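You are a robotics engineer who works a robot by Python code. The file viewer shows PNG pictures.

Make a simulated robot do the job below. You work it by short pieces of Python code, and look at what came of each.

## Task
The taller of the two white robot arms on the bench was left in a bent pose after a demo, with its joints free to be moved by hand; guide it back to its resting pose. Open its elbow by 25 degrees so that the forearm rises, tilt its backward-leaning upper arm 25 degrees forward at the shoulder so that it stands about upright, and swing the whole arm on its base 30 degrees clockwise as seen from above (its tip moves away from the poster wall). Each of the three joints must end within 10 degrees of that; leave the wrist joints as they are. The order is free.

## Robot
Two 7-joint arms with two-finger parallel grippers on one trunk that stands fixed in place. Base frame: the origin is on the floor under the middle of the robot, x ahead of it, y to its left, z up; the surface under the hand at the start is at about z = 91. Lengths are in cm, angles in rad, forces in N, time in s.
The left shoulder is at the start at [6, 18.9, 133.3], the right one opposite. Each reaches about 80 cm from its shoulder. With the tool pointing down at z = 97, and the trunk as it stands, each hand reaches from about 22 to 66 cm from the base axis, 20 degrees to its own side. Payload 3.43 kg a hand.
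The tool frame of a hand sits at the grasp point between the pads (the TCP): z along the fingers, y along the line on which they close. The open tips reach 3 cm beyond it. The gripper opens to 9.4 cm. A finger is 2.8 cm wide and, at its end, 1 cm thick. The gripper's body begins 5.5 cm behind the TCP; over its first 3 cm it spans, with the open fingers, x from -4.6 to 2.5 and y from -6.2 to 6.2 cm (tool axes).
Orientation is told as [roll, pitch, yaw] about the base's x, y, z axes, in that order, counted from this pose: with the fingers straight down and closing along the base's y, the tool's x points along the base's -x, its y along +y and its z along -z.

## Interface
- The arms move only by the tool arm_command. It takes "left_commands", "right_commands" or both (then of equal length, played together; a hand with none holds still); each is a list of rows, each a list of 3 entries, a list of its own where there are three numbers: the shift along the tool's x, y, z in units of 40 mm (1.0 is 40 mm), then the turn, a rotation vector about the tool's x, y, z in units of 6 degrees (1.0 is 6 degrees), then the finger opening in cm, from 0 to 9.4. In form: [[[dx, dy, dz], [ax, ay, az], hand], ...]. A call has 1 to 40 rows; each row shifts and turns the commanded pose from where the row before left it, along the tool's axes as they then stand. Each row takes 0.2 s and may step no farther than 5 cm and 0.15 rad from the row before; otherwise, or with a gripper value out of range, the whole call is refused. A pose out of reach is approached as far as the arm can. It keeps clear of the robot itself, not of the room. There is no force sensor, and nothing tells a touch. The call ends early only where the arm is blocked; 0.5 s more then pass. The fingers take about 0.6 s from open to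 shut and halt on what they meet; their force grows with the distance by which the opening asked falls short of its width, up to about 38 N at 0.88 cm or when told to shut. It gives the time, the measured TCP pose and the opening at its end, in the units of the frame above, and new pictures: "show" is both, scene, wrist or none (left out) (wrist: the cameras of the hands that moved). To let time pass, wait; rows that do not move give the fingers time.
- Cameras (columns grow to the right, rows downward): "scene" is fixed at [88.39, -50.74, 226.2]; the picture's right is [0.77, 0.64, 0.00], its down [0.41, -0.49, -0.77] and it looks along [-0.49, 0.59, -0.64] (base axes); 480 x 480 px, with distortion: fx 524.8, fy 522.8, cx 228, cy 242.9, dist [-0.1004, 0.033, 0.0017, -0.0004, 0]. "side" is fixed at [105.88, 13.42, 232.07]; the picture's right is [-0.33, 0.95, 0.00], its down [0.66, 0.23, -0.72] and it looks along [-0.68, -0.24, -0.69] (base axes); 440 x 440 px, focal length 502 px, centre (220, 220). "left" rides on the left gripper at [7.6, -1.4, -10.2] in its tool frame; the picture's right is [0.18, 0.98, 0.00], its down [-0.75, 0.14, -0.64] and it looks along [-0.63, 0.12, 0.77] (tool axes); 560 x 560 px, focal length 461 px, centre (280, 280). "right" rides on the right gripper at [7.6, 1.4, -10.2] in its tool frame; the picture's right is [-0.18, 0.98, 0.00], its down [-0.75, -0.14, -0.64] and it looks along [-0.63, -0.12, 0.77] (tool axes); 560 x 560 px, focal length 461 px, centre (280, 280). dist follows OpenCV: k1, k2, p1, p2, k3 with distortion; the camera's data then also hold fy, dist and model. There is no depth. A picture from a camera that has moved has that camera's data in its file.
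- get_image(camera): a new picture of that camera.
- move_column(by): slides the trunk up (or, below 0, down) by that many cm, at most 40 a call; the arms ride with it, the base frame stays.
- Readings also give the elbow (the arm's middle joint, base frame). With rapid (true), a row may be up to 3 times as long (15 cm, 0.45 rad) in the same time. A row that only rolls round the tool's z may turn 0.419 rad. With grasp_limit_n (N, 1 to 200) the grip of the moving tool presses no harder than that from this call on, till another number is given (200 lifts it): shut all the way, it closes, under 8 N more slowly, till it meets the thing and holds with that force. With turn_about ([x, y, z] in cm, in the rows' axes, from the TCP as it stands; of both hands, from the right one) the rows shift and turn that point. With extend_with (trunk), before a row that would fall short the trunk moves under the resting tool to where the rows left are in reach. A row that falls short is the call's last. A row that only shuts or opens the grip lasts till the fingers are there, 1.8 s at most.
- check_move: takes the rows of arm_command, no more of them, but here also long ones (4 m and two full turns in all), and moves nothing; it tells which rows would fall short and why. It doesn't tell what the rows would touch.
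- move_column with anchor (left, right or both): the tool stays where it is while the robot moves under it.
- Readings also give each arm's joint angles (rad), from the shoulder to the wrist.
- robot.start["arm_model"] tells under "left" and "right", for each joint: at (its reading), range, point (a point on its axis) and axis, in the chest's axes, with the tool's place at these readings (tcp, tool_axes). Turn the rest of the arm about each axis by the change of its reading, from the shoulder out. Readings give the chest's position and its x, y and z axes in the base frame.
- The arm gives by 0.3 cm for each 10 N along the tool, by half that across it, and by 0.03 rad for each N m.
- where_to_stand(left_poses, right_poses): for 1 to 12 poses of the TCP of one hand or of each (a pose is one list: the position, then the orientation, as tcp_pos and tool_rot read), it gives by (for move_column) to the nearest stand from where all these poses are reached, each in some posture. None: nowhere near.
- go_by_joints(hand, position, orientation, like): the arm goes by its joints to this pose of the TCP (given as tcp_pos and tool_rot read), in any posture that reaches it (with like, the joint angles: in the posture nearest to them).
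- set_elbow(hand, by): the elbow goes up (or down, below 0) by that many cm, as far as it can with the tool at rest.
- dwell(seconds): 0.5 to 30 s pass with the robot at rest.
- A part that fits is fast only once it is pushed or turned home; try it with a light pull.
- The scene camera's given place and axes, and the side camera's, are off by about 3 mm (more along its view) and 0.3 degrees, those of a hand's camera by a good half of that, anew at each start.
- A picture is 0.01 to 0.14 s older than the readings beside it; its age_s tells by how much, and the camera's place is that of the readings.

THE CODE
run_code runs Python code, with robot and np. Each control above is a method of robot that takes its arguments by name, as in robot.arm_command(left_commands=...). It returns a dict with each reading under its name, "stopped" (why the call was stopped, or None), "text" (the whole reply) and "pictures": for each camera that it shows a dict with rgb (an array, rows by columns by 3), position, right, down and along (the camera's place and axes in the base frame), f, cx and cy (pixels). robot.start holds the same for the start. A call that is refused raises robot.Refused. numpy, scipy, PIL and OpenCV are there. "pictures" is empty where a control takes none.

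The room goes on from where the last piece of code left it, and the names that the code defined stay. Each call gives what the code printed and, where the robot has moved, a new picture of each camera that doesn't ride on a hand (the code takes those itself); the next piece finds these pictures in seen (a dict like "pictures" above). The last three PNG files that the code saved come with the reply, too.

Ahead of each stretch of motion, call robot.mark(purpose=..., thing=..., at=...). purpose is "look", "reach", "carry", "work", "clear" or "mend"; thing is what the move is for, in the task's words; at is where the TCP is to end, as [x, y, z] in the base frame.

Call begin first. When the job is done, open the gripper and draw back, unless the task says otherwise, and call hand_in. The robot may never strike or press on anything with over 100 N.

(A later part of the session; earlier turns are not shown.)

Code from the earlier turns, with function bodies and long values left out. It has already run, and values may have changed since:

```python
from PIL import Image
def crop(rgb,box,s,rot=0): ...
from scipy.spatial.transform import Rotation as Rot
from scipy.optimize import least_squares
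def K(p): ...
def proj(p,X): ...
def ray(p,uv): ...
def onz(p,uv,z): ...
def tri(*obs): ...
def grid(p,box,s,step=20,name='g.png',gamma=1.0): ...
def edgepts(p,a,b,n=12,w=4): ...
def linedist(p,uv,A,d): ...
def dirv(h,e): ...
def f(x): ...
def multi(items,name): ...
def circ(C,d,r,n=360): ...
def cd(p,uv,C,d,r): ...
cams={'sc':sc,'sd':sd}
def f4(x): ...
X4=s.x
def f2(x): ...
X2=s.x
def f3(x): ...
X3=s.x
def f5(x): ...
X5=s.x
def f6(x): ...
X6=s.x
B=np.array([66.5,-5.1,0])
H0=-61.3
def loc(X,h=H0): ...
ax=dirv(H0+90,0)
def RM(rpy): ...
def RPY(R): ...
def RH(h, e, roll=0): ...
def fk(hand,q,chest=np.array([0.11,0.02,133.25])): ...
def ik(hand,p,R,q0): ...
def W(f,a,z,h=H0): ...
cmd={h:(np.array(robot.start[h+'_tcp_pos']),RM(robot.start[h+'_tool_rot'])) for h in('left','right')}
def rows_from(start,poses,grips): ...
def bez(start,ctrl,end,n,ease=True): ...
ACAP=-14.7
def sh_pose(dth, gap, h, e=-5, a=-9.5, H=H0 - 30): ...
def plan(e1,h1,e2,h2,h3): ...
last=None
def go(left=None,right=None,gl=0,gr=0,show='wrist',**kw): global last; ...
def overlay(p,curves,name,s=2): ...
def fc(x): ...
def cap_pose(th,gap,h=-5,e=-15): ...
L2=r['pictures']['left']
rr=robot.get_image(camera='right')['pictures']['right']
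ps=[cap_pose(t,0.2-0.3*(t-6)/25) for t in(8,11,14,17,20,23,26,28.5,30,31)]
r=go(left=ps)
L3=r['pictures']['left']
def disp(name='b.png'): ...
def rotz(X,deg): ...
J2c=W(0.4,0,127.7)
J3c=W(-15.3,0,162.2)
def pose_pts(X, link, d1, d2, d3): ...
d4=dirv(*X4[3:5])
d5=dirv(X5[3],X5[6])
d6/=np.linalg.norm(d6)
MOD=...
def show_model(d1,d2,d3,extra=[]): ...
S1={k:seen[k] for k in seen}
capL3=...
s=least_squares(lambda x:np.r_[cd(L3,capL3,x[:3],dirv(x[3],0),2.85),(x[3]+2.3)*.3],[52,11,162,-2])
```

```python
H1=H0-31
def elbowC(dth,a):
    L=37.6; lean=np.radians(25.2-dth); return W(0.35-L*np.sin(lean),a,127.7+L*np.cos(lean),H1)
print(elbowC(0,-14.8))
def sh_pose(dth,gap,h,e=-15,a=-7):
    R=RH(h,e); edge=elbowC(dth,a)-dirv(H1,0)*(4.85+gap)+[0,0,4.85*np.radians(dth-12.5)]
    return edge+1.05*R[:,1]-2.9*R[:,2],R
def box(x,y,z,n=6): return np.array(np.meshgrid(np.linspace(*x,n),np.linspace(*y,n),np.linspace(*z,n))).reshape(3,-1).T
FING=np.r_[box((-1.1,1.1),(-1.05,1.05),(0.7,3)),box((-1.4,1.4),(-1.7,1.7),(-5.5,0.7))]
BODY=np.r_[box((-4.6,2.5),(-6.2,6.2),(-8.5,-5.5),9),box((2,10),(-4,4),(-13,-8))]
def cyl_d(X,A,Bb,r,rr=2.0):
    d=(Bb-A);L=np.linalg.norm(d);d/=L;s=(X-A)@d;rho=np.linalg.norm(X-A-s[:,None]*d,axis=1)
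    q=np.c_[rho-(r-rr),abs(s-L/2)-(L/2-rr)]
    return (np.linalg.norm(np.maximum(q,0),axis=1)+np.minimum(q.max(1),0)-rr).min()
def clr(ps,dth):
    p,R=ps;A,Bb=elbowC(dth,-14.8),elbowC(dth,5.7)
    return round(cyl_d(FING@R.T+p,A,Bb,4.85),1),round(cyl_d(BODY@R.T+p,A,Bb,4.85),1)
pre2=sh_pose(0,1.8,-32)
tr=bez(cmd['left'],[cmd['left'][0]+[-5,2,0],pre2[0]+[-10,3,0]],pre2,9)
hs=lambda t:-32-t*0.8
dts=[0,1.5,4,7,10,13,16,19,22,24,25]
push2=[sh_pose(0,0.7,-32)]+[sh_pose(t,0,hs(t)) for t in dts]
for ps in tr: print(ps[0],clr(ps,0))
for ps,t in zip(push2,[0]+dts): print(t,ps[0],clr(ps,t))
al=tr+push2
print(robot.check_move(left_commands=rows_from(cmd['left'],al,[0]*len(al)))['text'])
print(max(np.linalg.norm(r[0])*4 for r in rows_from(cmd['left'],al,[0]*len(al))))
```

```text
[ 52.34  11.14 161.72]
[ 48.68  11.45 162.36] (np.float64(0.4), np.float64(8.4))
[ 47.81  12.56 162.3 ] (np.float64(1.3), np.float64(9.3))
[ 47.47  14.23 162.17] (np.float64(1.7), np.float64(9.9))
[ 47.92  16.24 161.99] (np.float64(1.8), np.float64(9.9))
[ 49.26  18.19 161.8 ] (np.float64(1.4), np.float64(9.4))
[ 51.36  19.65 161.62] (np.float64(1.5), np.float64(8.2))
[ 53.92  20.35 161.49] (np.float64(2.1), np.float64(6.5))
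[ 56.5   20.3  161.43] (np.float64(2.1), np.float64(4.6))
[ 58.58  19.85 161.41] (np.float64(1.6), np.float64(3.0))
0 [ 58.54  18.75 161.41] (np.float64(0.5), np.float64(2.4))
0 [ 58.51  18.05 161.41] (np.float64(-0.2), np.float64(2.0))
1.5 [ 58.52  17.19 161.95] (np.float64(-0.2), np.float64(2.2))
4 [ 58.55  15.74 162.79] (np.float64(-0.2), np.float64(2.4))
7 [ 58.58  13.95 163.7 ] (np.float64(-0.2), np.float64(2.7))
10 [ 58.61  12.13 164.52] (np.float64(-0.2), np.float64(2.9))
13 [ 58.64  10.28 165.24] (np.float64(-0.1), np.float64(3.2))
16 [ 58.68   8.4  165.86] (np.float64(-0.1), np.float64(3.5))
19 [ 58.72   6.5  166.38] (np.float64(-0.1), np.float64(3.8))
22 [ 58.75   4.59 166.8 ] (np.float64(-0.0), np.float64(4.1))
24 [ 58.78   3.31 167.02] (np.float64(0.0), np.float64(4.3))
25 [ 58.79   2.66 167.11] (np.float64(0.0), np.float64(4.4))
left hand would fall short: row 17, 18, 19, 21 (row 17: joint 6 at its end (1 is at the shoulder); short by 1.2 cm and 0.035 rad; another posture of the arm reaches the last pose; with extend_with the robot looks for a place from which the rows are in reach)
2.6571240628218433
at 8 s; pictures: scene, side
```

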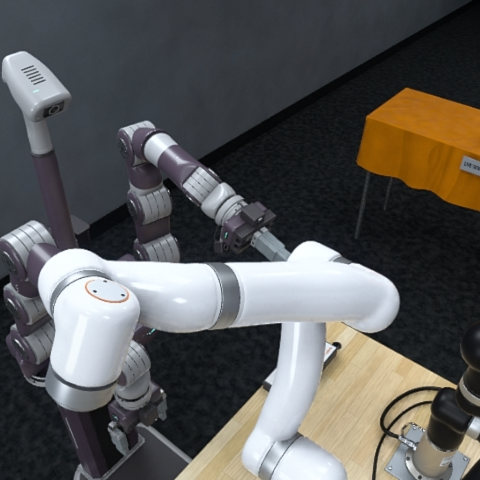

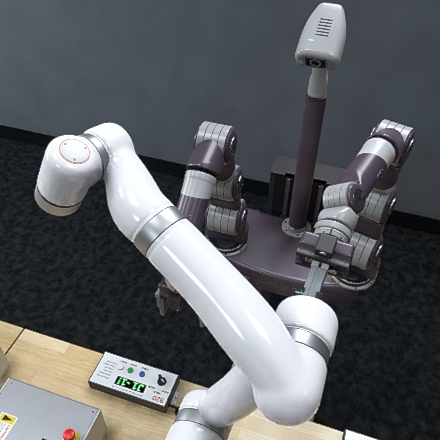

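```python
hs=lambda t:-32-t*0.3
tr=bez(cmd['left'],[cmd['left'][0]+[-6,2,0],pre2[0]+[-11,3.5,0]],pre2,9)
push2=[sh_pose(0,0.7,-32)]+[sh_pose(t,0,hs(t)) for t in dts]
al=tr+push2
chk=robot.check_move(left_commands=rows_from(cmd['left'],al,[0]*len(al)))['text'];print(chk,[clr(p,0) for p in tr])
if 'every row' in chk:
    robot.mark(purpose='reach',thing="back of the taller white arm's elbow, to tilt its upper arm",at=pre2[0].tolist())
    r=go(left=tr)
    L4=r['pictures']['left']
    overlay(L4,[circ(elbowC(0,a),dirv(H1+90,0),4.85,60) for a in(-12,-7,-4.3)],'a.png')
```

```text
every row is in reach [(np.float64(0.6), np.float64(8.6)), (np.float64(1.7), np.float64(9.7)), (np.float64(2.3), np.float64(10.5)), (np.float64(2.5), np.float64(10.7)), (np.float64(2.1), np.float64(10.1)), (np.float64(1.9), np.float64(8.9)), (np.float64(2.3), np.float64(7.0)), (np.float64(2.1), np.float64(4.9)), (np.float64(1.6), np.float64(3.0))]
left tcp [58.44, 19.57, 161.22] err [-0.14 -0.28 -0.19] tool-frame [ 0.18 -0.31  0.08] rot err [-0.11  0.13  0.17] grip 0.01 [0.304, 0.333, -0.241, 1.497, 1.244, 0.885, -1.372]
stopped None t 11.2 chest [0.11, 0.04, 133.2]
at 11 s; pictures: scene, side, a.png
```

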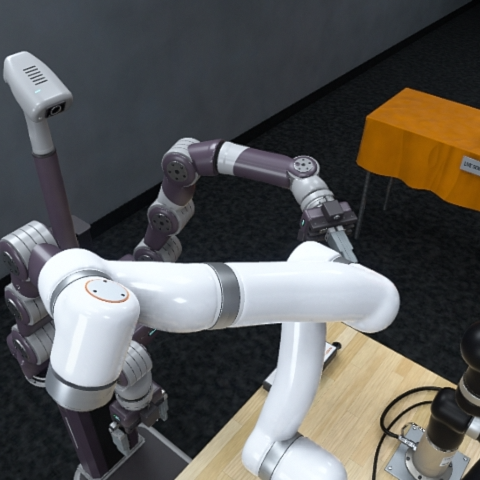

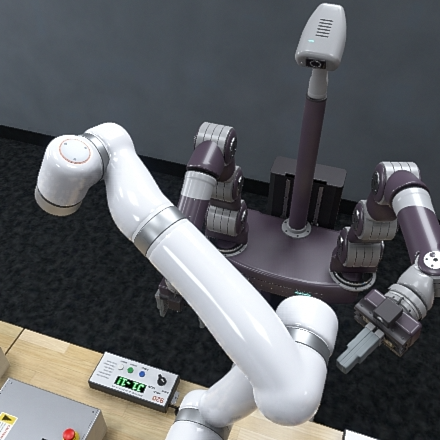

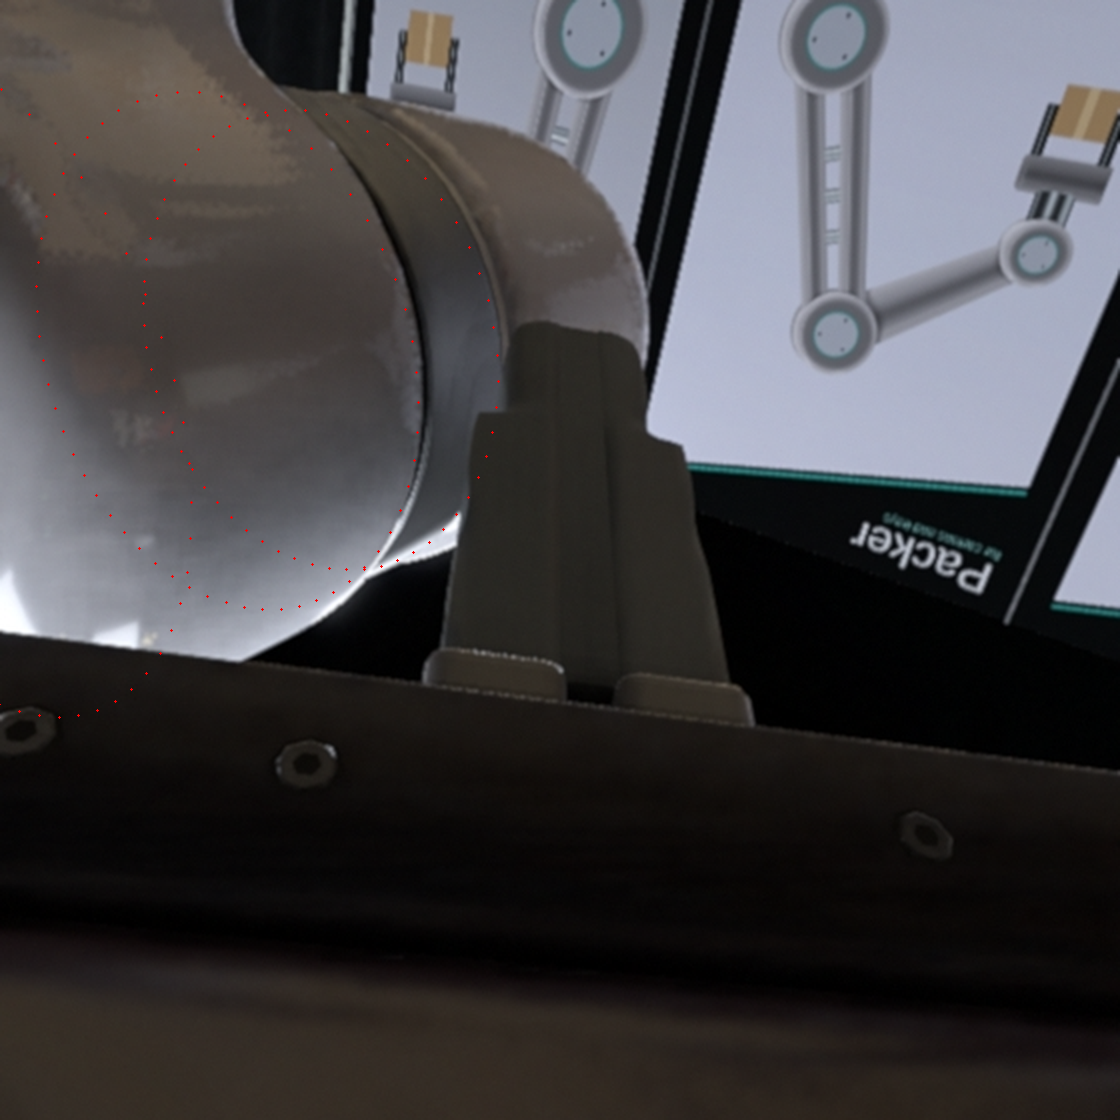

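```python
robot.mark(purpose='work',thing="taller white arm: tilt its upper arm 25 degrees forward at the shoulder",at=push2[-1][0].tolist())
r=go(left=push2[:7])
L5=r['pictures']['left']
overlay(L5,[circ(elbowC(13,a),dirv(H1+90,0),4.85,60) for a in(-12,-7,-4.3)],'a.png',1.5)
disp()
def snap():
    for c in('scene','side'): seen[c]=robot.get_image(camera=c)['pictures'][c]
snap();show_model(31,13,0)
```

```text
left tcp [58.84, 9.75, 165.16] err [ 0.49 -0.36 -0.08] tool-frame [-0.08 -0.01  0.61] rot err [0.18 0.22 0.32] grip 0.01 [0.07, 0.349, -0.271, 1.361, 1.044, 0.791, -1.094]
stopped None t 13.1 chest [0.25, -0.11, 133.13]
at 13 s; pictures: scene, side, a.png, b.png, m.png
```

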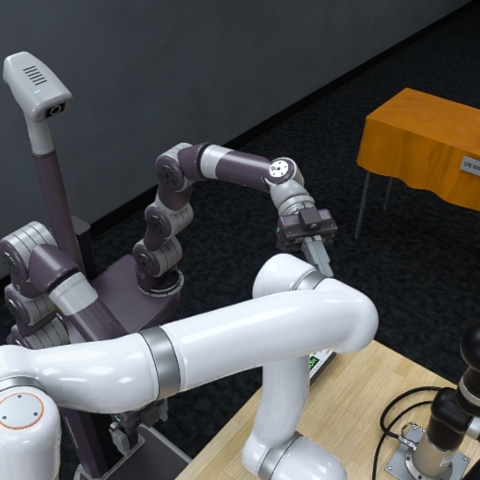

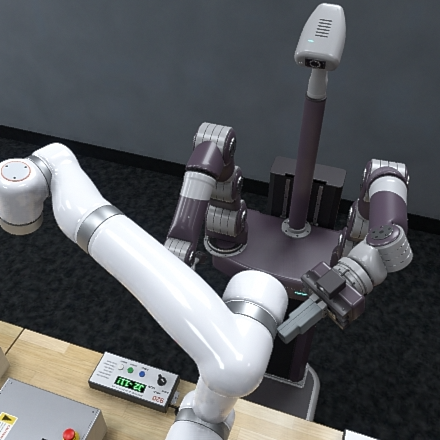

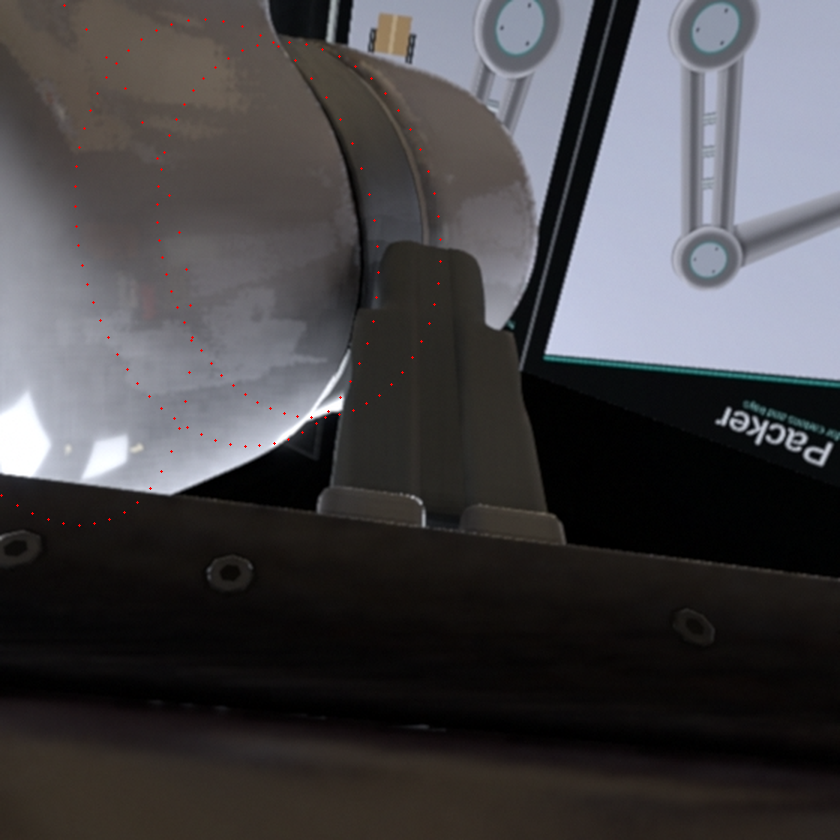

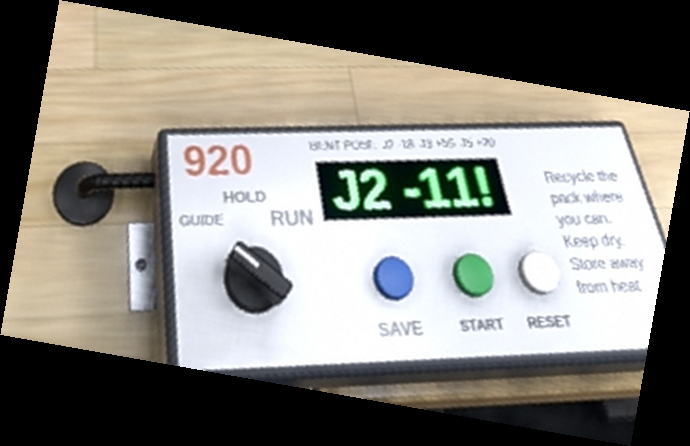

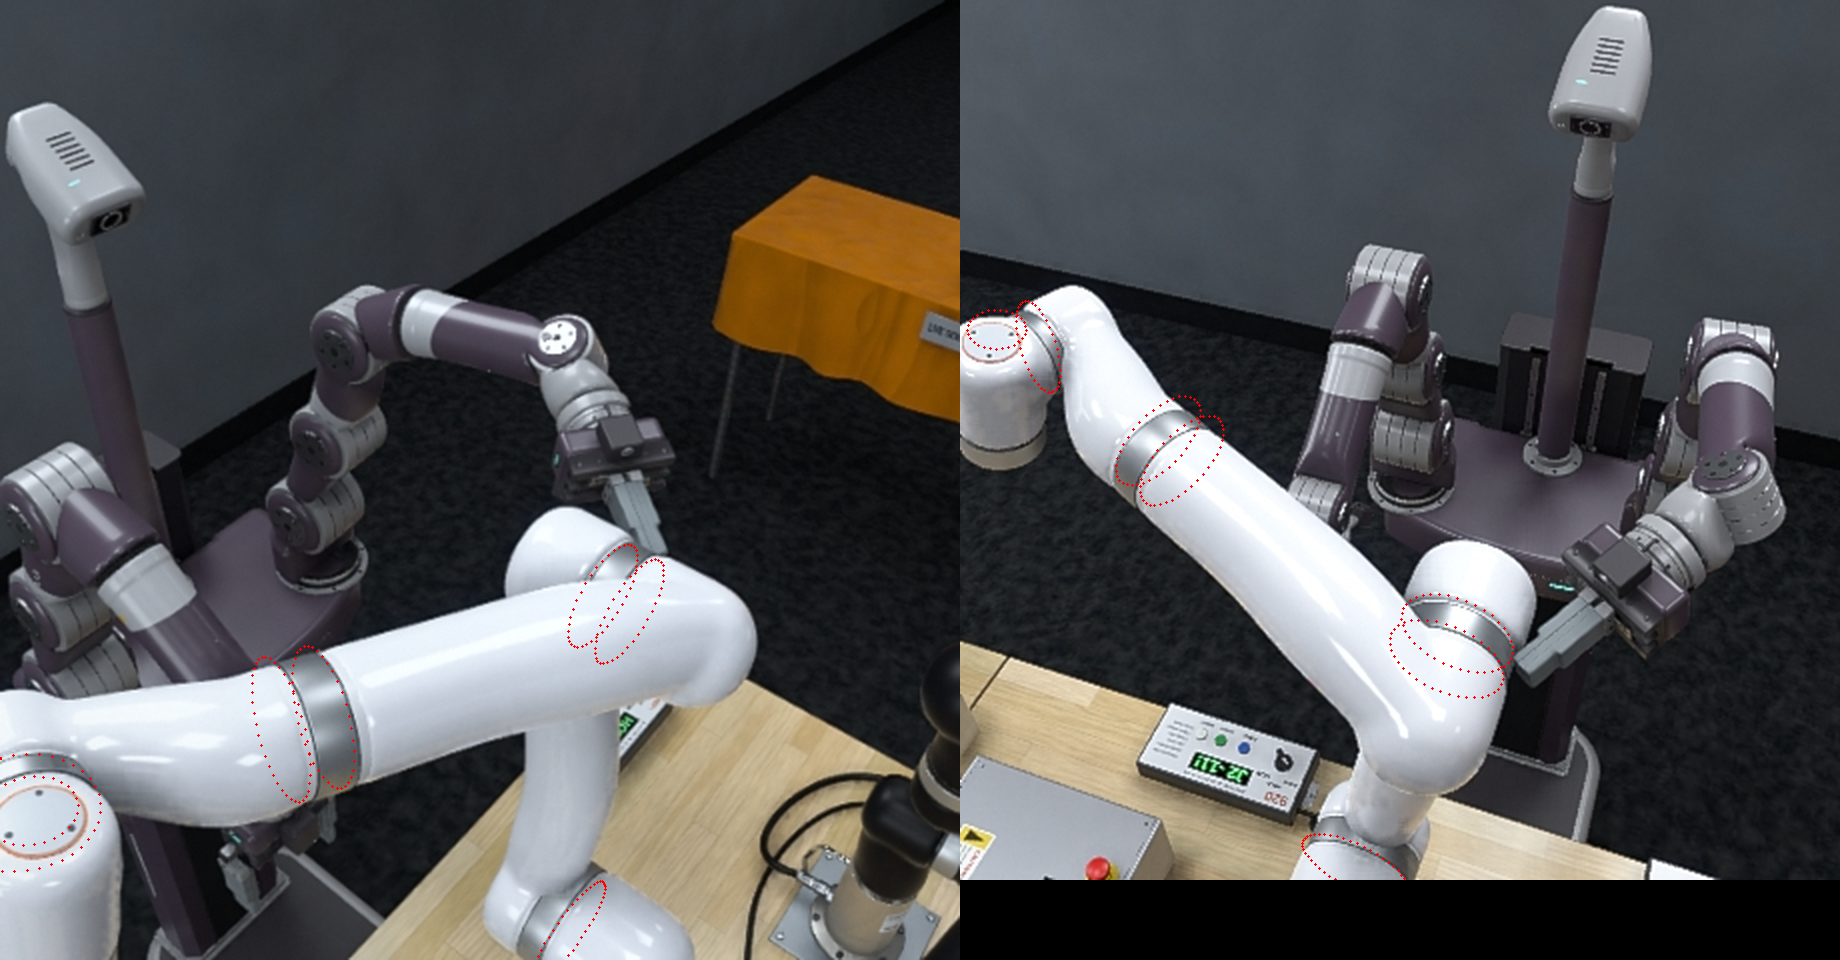

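```python
ps=[sh_pose(t,0,hs(t)) for t in(14.5,17,19.5,22,23.4,24.1)]
r=go(left=ps)
disp();snap();show_model(30.5,25,0)
S2={k:seen[k] for k in seen}
```

```text
left tcp [58.6, 2.98, 166.96] err [ 0.39 -0.   -0.07] tool-frame [-0.02  0.24  0.31] rot err [ 0.09 -0.37  0.8 ] grip 0.01 [-0.099, 0.38, -0.278, 1.265, 0.902, 0.728, -0.925]
stopped None t 14.6 chest [0.33, 0.15, 133.23]
at 15 s; pictures: scene, side, b.png, m.png
```

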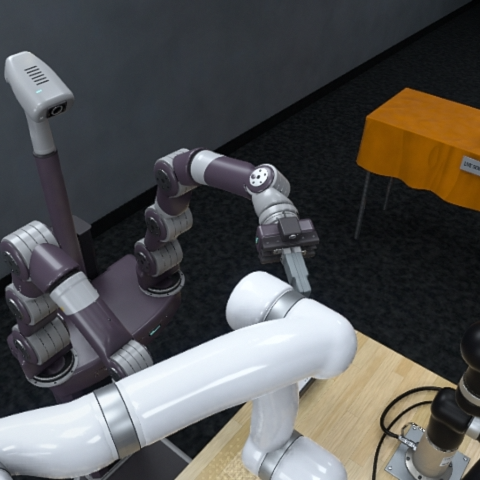

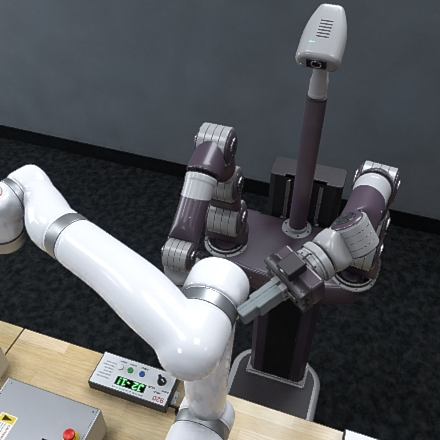

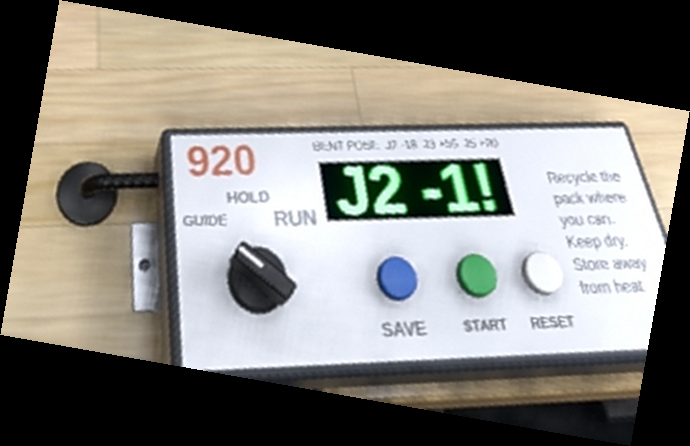

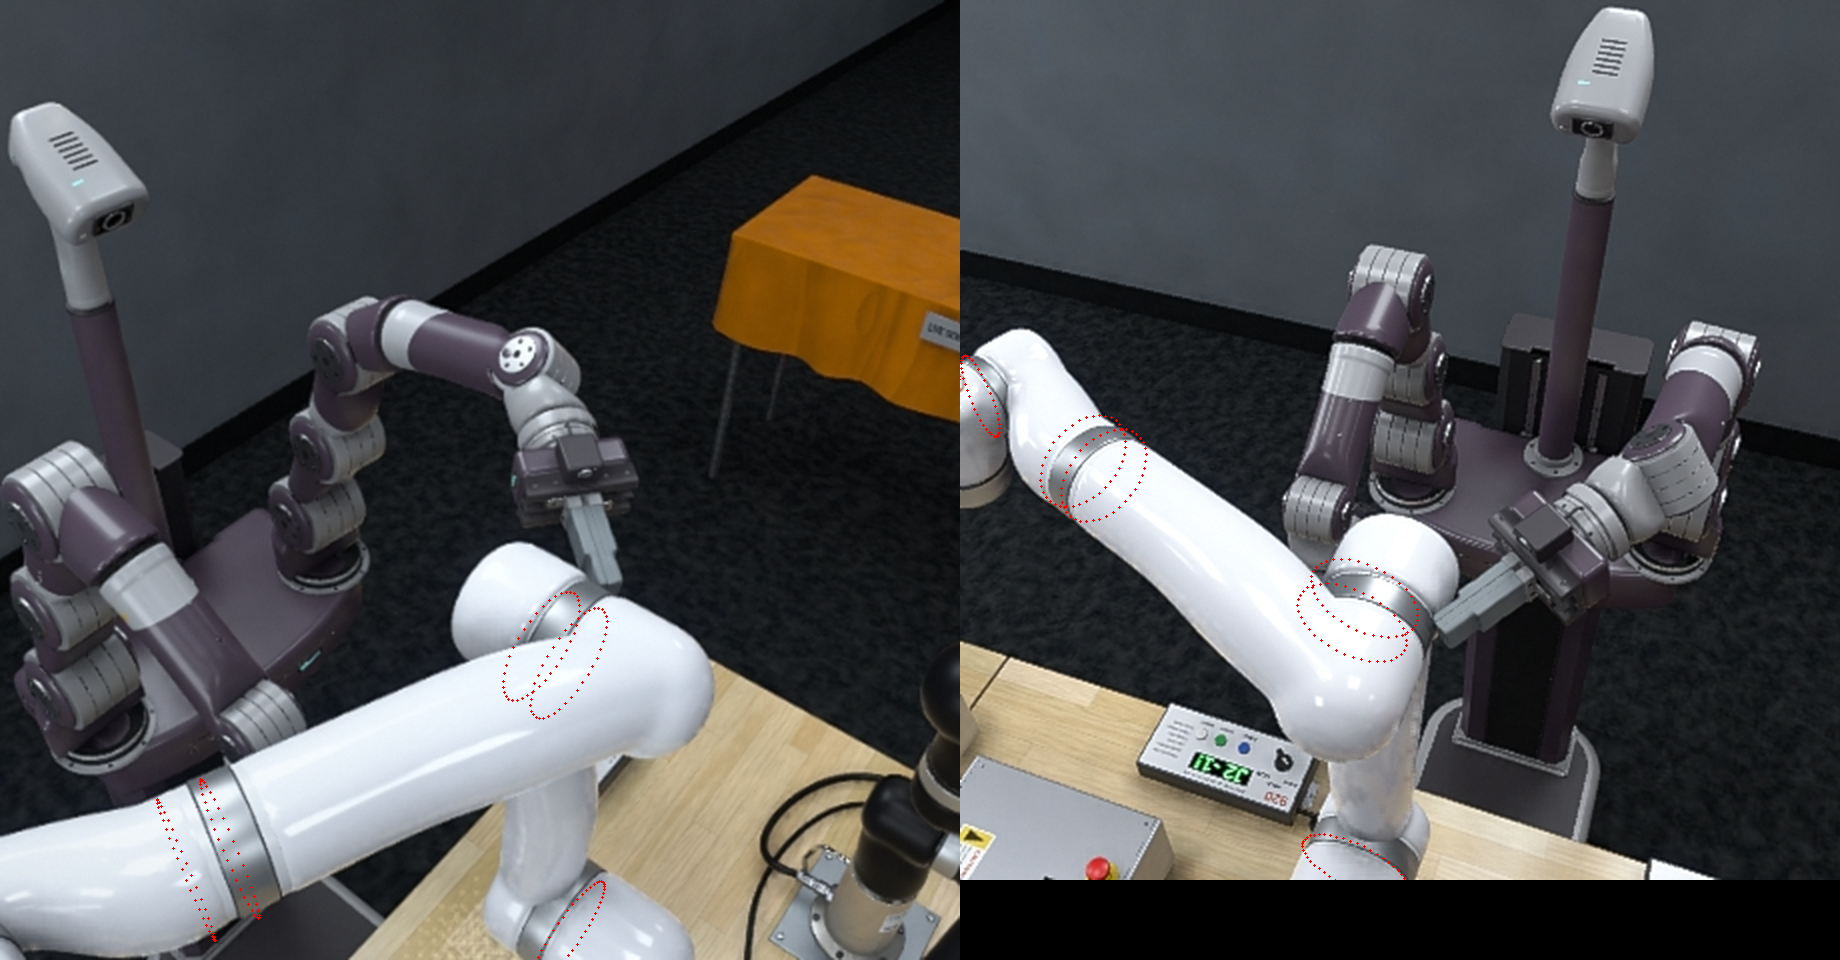

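```python
multi([(S2['scene'],(80,370,160,470),8),(S2['side'],(35,200,105,270),9)],'a.png')
multi([(S1['scene'],(205,255,250,335),8),(S1['side'],(125,190,195,265),9)],'b.png')
```

```text
at 15 s; pictures: a.png, b.png
```

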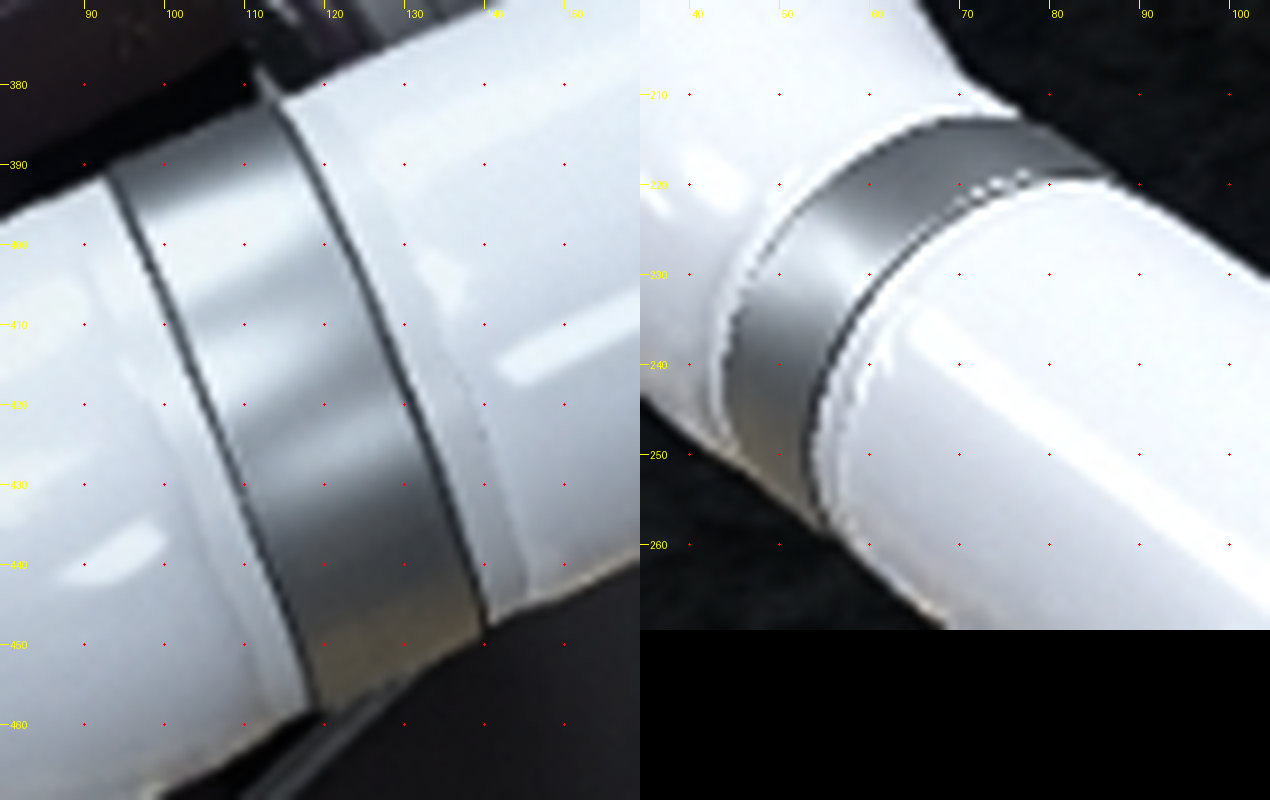

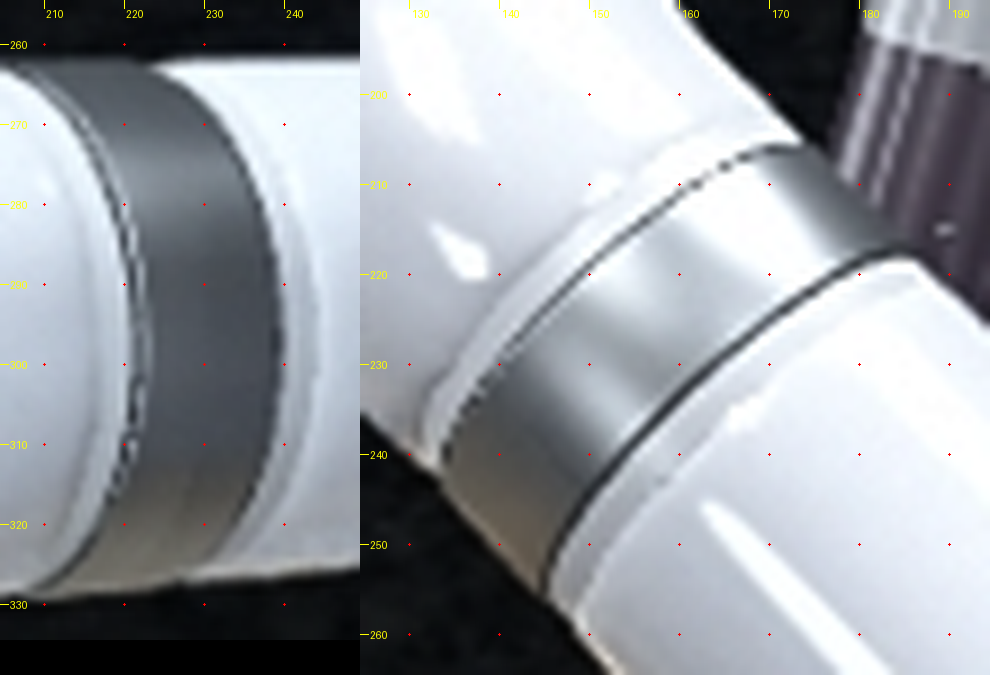

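```python
def fitring(F,Bk,x0):
    def f(x):
        C=x[:3];d=dirv(x[3],x[4]);r=[]
        for k in cams: r+=list(cd(cams[k],F[k],C+d*x[6]/2,d,x[5]))+list(cd(cams[k],Bk[k],C-d*x[6]/2,d,x[5]))
        return r
    s=least_squares(f,x0);print(s.x,np.std(s.fun));return s.x
Y2=fitring({'sc':[(93,391),(97,400),(101.5,410),(105.7,420),(109.7,430),(113.3,440),(116.8,450),(119,458)],'sd':[(76,212.5),(70,212.6),(60,216.5),(50,224.5),(45.3,234),(43.7,242),(44.7,249)]},
 {'sc':[(114,382.5),(118.7,390),(123.3,400),(127.5,410),(131.3,420),(134.8,430),(138,440),(140,447)],'sd':[(86,219.3),(80,219.3),(70,222.8),(60,232),(55,241),(53.3,250),(55,257)]},[55,-32,166,-110,0,4.5,2.9])
Y1=fitring({'sc':[(207,263.3),(215,270),(219.5,280),(221,290),(221.2,300),(220,310),(216.7,320),(210,328)],'sd':[(172,205.5),(167,206.3),(160,211),(150,219),(140,230),(135,237),(133.5,242)]},
 {'sc':[(224,262.5),(232.7,270),(237.3,280),(239.3,290),(239.6,300),(238.3,310),(233.7,320),(228,326)],'sd':[(185,217.5),(180,218.6),(170,225),(160,233.3),(150,245),(146,251),(145,256)]},[55,-14,175,-110,24,4.5,2.9])
# J1 axis and turn from the ring in the first two poses
print(loc(X4[:3]),loc(Y1[:3],H1),loc(Y2[:3],H1))
J3n=elbowC(24,0);axn=dirv(H1+90,0);print('J3',J3n)
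C4=Y2[:3];D4=dirv(Y2[3],Y2[4])
for s_ in(0,3,6,10,15,20):
    X=C4-D4*s_;v=X-J3n;print(s_,X,'radius about elbow',np.linalg.norm(v-(v@axn)*axn))
```

```text
[  55.    -32.25  166.44 -115.08   -5.39    4.92    3.1 ] 0.5505241655192052
[  54.96  -13.89  175.02 -115.74   23.88    4.66    2.78] 0.6396983463416348
[ 10.17 -11.35 175.15] [  9.25 -11.18 175.02] [ 27.59 -10.4  166.44]
J3 [ 66.52  -4.66 165.29]
0 [ 55.   -32.25 166.44] radius about elbow 28.049705791342298
3 [ 56.27 -29.54 166.72] radius about elbow 25.312789612905092
6 [ 57.53 -26.84 167.  ] radius about elbow 22.583490026518696
10 [ 59.22 -23.23 167.37] radius about elbow 18.96195598346467
15 [ 61.33 -18.72 167.84] radius about elbow 14.484350791662285
20 [ 63.44 -14.22 168.31] radius about elbow 10.129539139157547
at 15 s; pictures: none, as the robot has not moved
```

```python
J3n=elbowC(24,0)+[0,0,0.2]
Ct=C4-D4*4.5; Ct[2]=166.7
Rc=RH(-23,4); pc=Ct+Rc[:,0]*(4.7+1.3)-Rc[:,2]*0.6
def lift(d):
    Q=Rot.from_rotvec(-axn*np.radians(d)).as_matrix();return Q@(pc-J3n)+J3n,Q@Rc
pre3=(lift(-6)[0],Rc)
print(pc,pre3[0],lift(25)[0])
st=robot.get_image(camera='right')
cmd['right']=(np.array(last['right_tcp_pos']),RM(last['right_tool_rot']));print(cmd['right'][0])
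def appr(n=16,c1=(43,-19.5,140),c2=(54,-25,148),late=0.55):
    pts=bez(cmd['right'],[c1,c2],pre3,n);out=[]
    for k,(p,_) in enumerate(pts):
        t=(k+1)/n; t=0.5*t+0.5*(3*t*t-2*t**3)
        e=-90+94*min(1,t/0.92); u=np.clip((t-late)/(1-late),0,1)
        hp=np.degrees(np.arctan2(p[1]+18.9,p[0]-5.85))
        out.append((p,RH(hp*(1-u*u)-23*u*u,e)))
    return out
TUBE=(C4+D4*5,C4-D4*28)
for late in(0.4,0.55,0.7):
    ap=appr(late=late); lf=[(lift(-3)[0],Rc)]+[lift(d) for d in(0,3,6,10,14,18,22,25)]
    al=ap+lf
    rows=rows_from(cmd['right'],al,[0]*len(al))
    print(late,robot.check_move(right_commands=rows)['text'],max(np.linalg.norm(r[1]) for r in rows)*np.radians(6),max(np.linalg.norm(r[0]) for r in rows)*4)
q=np.array(last['right_joint angles'])
for p,R in al[:18]:
    q,err=ik('right',p,R,q)
    print(p,round(cyl_d(FING@R.T+p,*TUBE,4.75),1),round(cyl_d(BODY@R.T+p,*TUBE,4.75),1),q,round(err,2))
```

```text
[ 56.74 -28.12 160.67] [ 56.76 -27.49 158.21] [ 56.74 -27.93 171.2 ]
[ 39.56 -18.81 130.78]
0.4 every row is in reach 0.14285784377269148 2.7752258208202165
0.55 every row is in reach 0.13991080004427736 2.7752258208202165
0.7 every row is in reach 0.13983163305506224 2.7752258208202165
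[ 39.97 -18.91 131.79] 29.5 24.2 [ 0.    0.22 -0.13  2.07  0.    0.92 -0.  ] 0.0
[ 40.58 -19.08 133.08] 28.2 22.8 [ 0.01  0.17 -0.14  2.09  0.    0.87 -0.  ] 0.0
[ 41.4  -19.36 134.59] 26.7 21.3 [ 0.01  0.13 -0.15  2.11  0.    0.8  -0.  ] 0.0
[ 42.46 -19.76 136.28] 25.1 19.6 [ 0.02  0.09 -0.16  2.13  0.    0.72 -0.  ] 0.0
[ 43.73 -20.28 138.11] 23.2 17.8 [ 0.04  0.05 -0.16  2.15  0.    0.62 -0.  ] 0.0
[ 45.19 -20.93 140.05] 21.3 16.1 [ 0.05  0.03 -0.17  2.16  0.    0.51 -0.  ] 0.0
[ 46.77 -21.67 142.06] 19.3 14.4 [ 0.07  0.01 -0.17  2.17  0.    0.38 -0.  ] 0.0
[ 48.42 -22.47 144.12] 17.3 12.8 [ 0.09  0.   -0.17  2.18  0.    0.24 -0.01] 0.0
[ 50.05 -23.32 146.2 ] 15.3 11.0 [ 0.1   0.   -0.16  2.18  0.01  0.09 -0.01] 0.0
[ 51.6  -24.15 148.27] 13.1 9.2 [ 0.12  0.02 -0.16  2.18 -0.02 -0.06  0.02] 0.0
[ 52.99 -24.94 150.29] 10.9 7.4 [ 0.13  0.03 -0.15  2.17  0.01 -0.21 -0.01] 0.0
[ 54.19 -25.66 152.23] 8.7 6.0 [ 0.12  0.06 -0.14  2.16  0.13 -0.35 -0.12] 0.0
[ 55.16 -26.29 154.04] 6.7 4.9 [ 0.1   0.09 -0.14  2.13  0.26 -0.49 -0.22] 0.0
[ 55.9  -26.8  155.68] 4.9 4.1 [ 0.07  0.12 -0.13  2.11  0.37 -0.62 -0.32] 0.0
[ 56.42 -27.2  157.09] 3.4 3.1 [ 0.04  0.15 -0.16  2.05  0.54 -0.62 -0.48] 0.0
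[ 56.76 -27.49 158.21] 2.3 2.4 [ 0.02  0.17 -0.17  2.01  0.69 -0.62 -0.62] 0.0
[ 56.75 -27.84 159.43] 1.1 1.7 [ 0.03  0.16 -0.19  1.98  0.72 -0.58 -0.66] 0.0
[ 56.74 -28.12 160.67] -0.2 1.2 [ 0.04  0.16 -0.2   1.95  0.75 -0.54 -0.7 ] 0.0
at 15 s; pictures: scene, side
```

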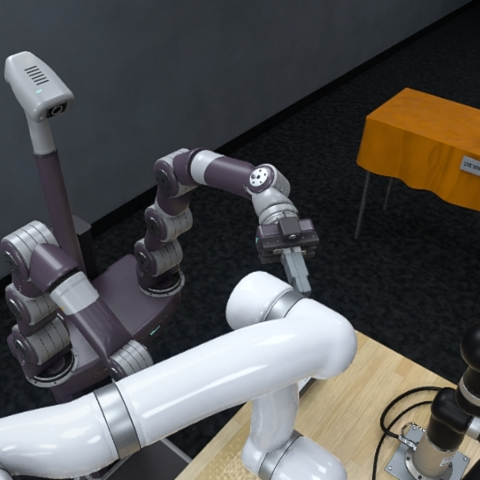

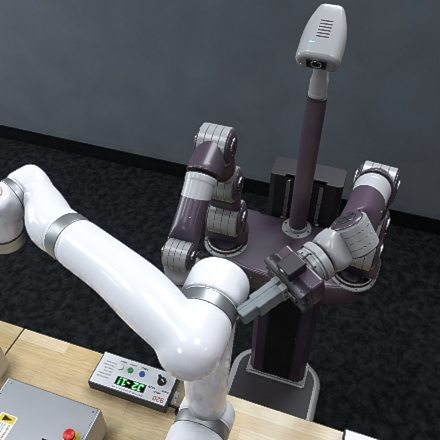

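```python
pc=Ct+Rc[:,0]*(4.7+1.3)-Rc[:,2]*1.0
pre3=(lift(-6)[0],Rc)
ap=appr(late=0.55)
robot.mark(purpose='reach',thing="underside of the taller white arm's forearm, to open its elbow",at=pre3[0].tolist())
r=go(right=ap,gr=list(np.clip(np.linspace(8.6,-3,16),0,9.4)))
R1=r['pictures']['right']
overlay(R1,[circ(C4+D4*1.5,D4,4.7,80),circ(C4-D4*1.5,D4,4.7,80),circ(C4-D4*9,D4,4.7,80)],'a.png')
```

```text
right tcp [56.26, -27.58, 158.41] err [-0.13 -0.25  0.21] tool-frame [-0.22 -0.28 -0.01] rot err [ 0.21 -0.32  0.14] grip 0.0 [0.028, -0.051, 0.178, 1.847, 0.702, -0.602, -0.63]
stopped None t 21.6 chest [0.35, 0.04, 133.04]
at 22 s; pictures: scene, side, a.png
```

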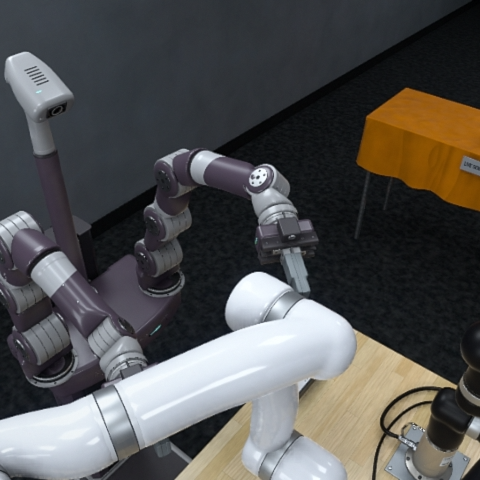

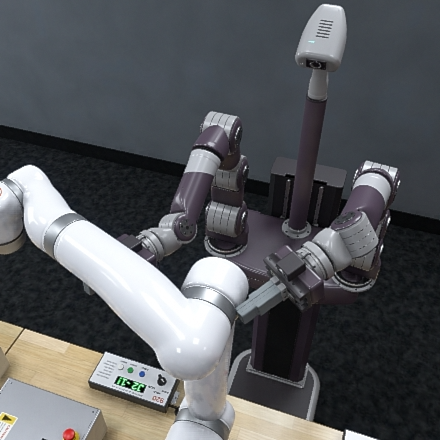

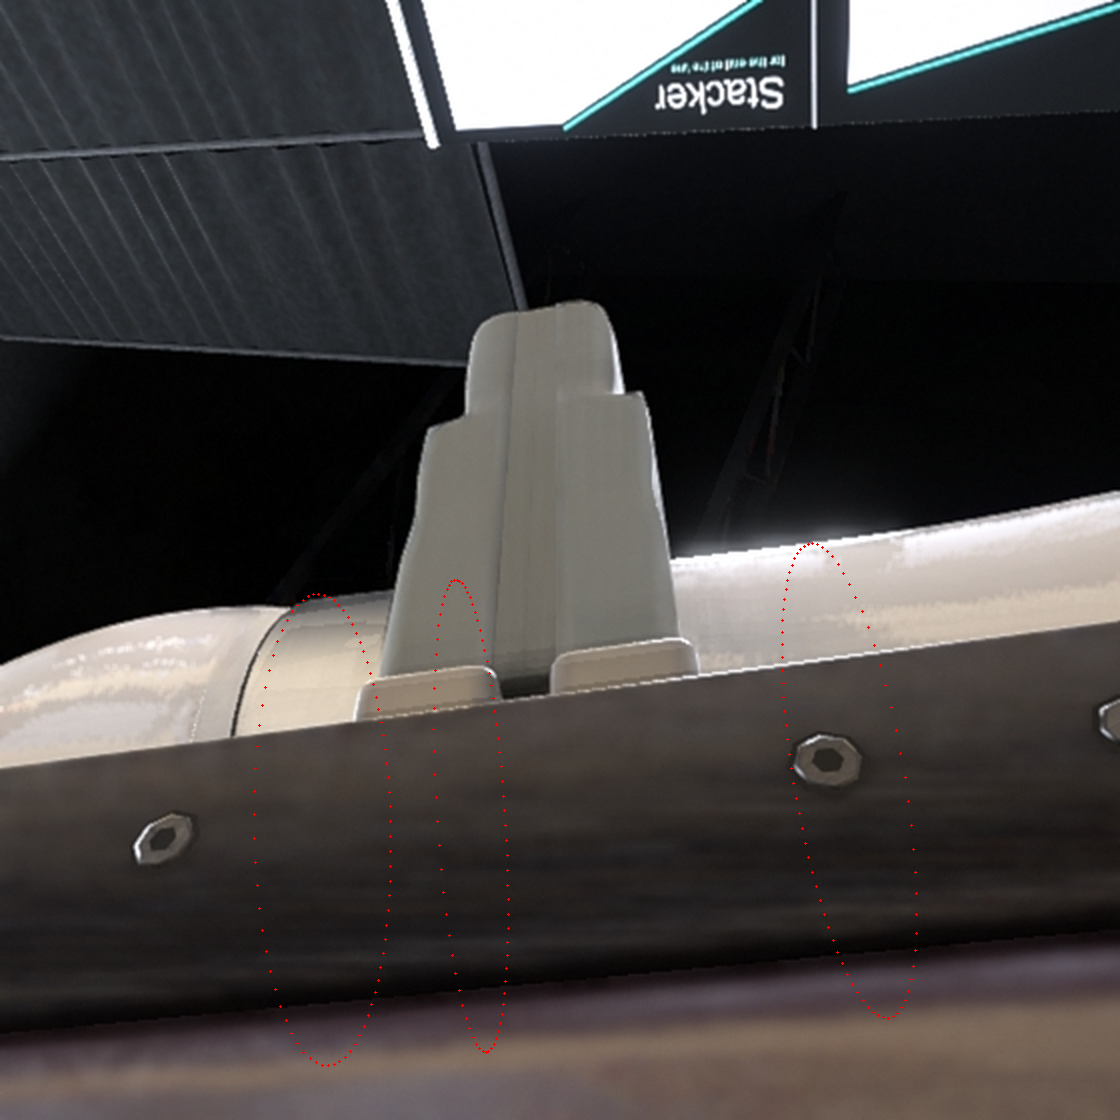

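```python
robot.mark(purpose='work',thing="taller white arm: open its elbow by 25 degrees",at=lift(25)[0].tolist())
lf=[(lift(-3.5)[0],Rc),(lift(-1.2)[0],Rc)]+[lift(d) for d in(0.5,2.5,5,8,11,13,14)]
r=go(right=lf)
snap();show_model(30.5,24,14)
def disp2(name='b.png'): crop(seen['side']['rgb'],(85,345,185,415),8,195).save(name)
disp2()
```

```text
right tcp [56.0, -28.7, 166.62] err [-0.35 -0.27  0.1 ] tool-frame [-0.04 -0.4  -0.21] rot err [-0.28 -0.08 -0.32] grip 0.0 [0.075, -0.023, 0.056, 1.712, 0.75, -0.45, -0.981]
stopped None t 23.8 chest [0.4, 0.07, 133.27]
at 24 s; pictures: scene, side, m.png, b.png
```

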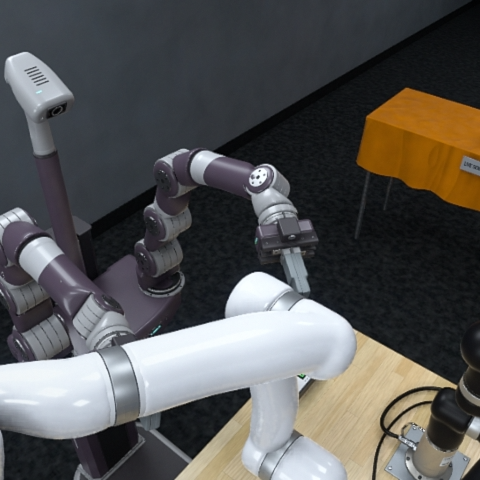

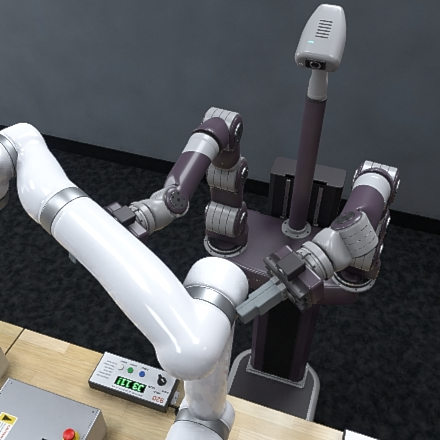

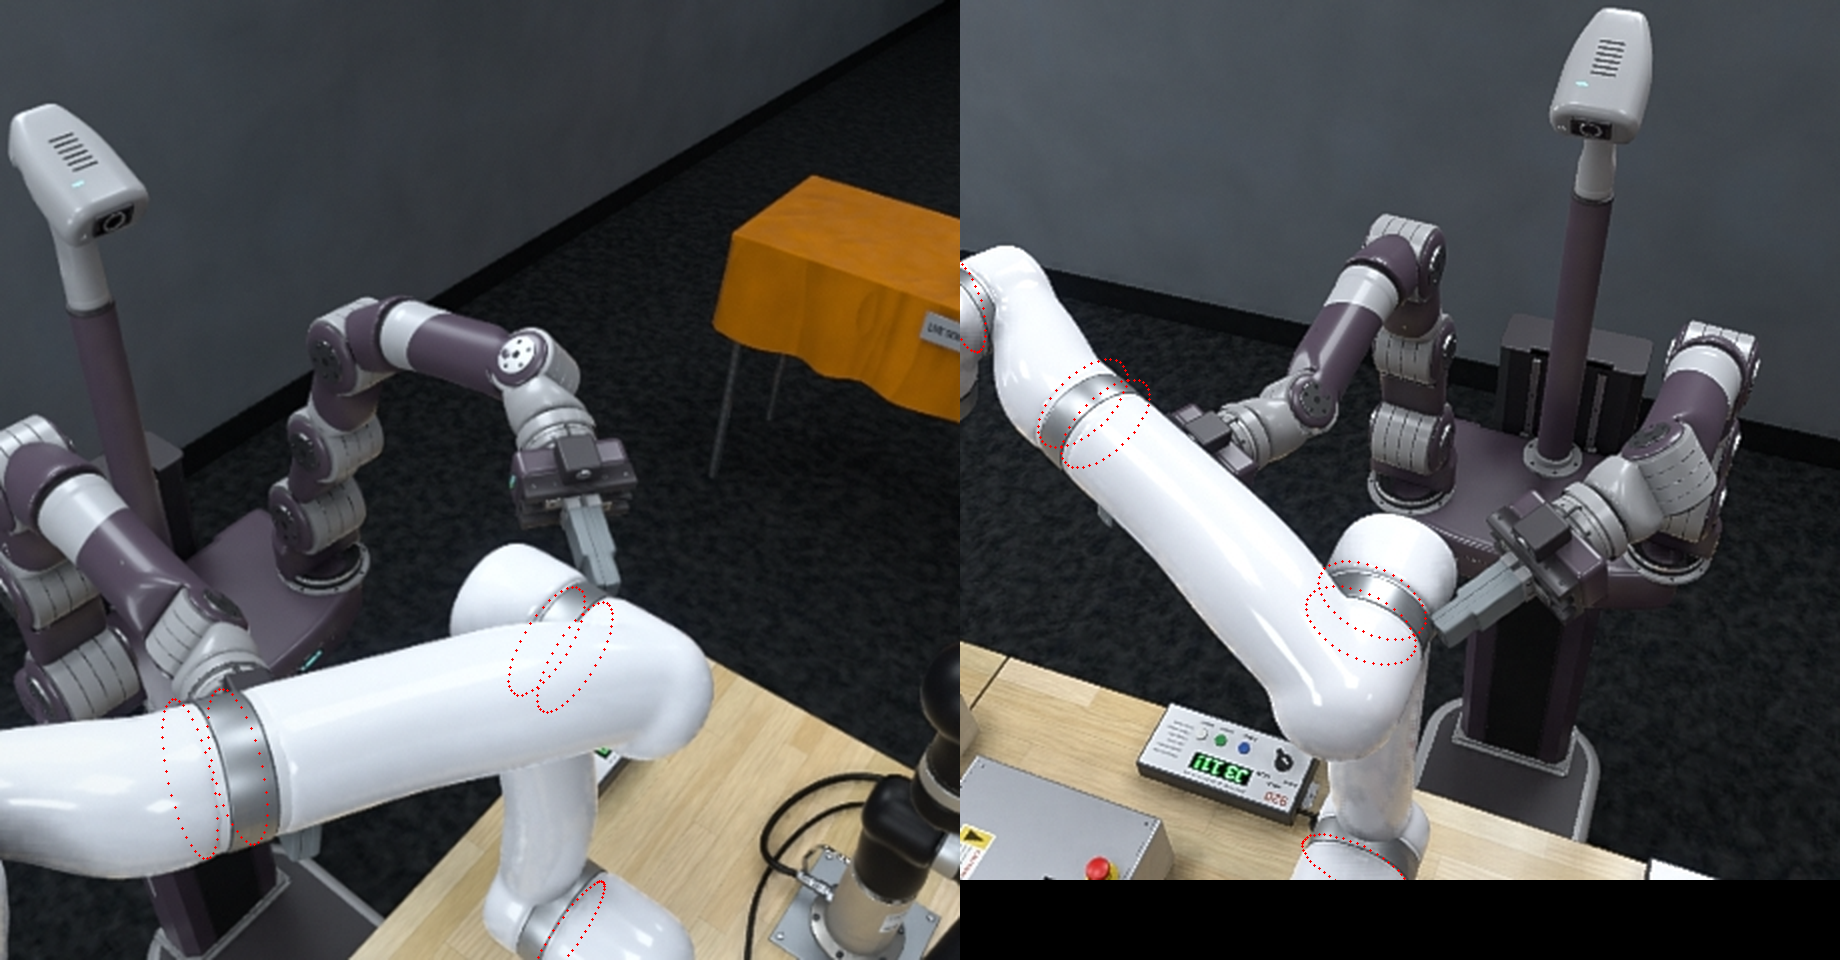

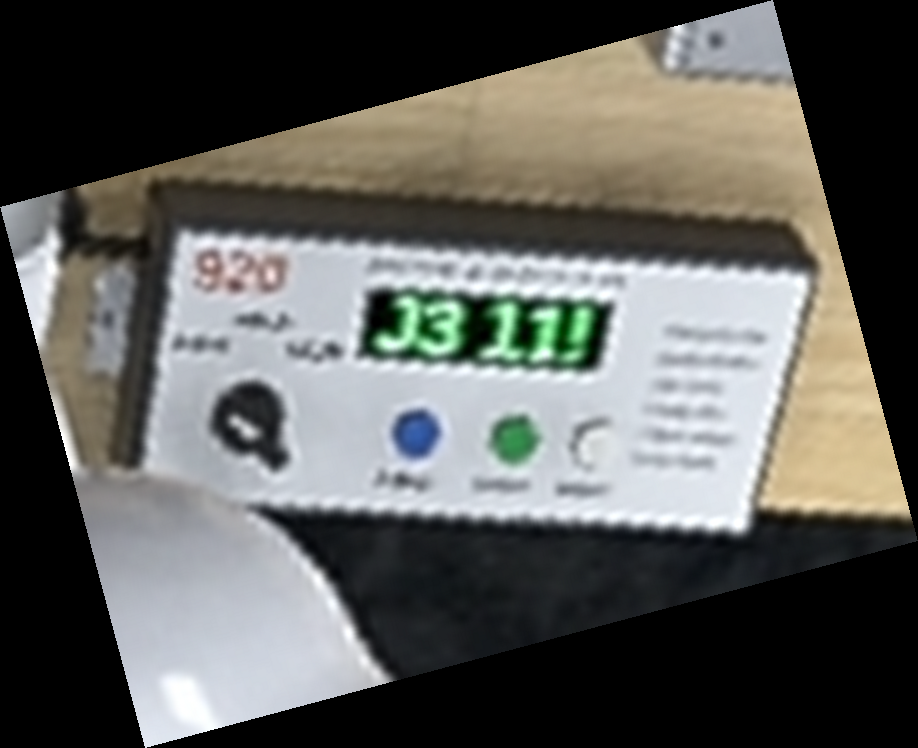

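```python
r=go(right=[lift(d) for d in(15.5,18,20.5,23,24.4,25)])
snap();show_model(30,24.5,25);disp2()
S3={k:seen[k] for k in seen}
```

```text
right tcp [56.13, -28.08, 171.15] err [-0.25 -0.29  0.04] tool-frame [ 0.08 -0.35 -0.12] rot err [ 0.23 -0.22 -0.12] grip 0.0 [0.079, 0.007, -0.007, 1.625, 0.761, -0.38, -1.192]
stopped None t 25.3 chest [0.38, 0.07, 133.27]
at 25 s; pictures: scene, side, m.png, b.png
```

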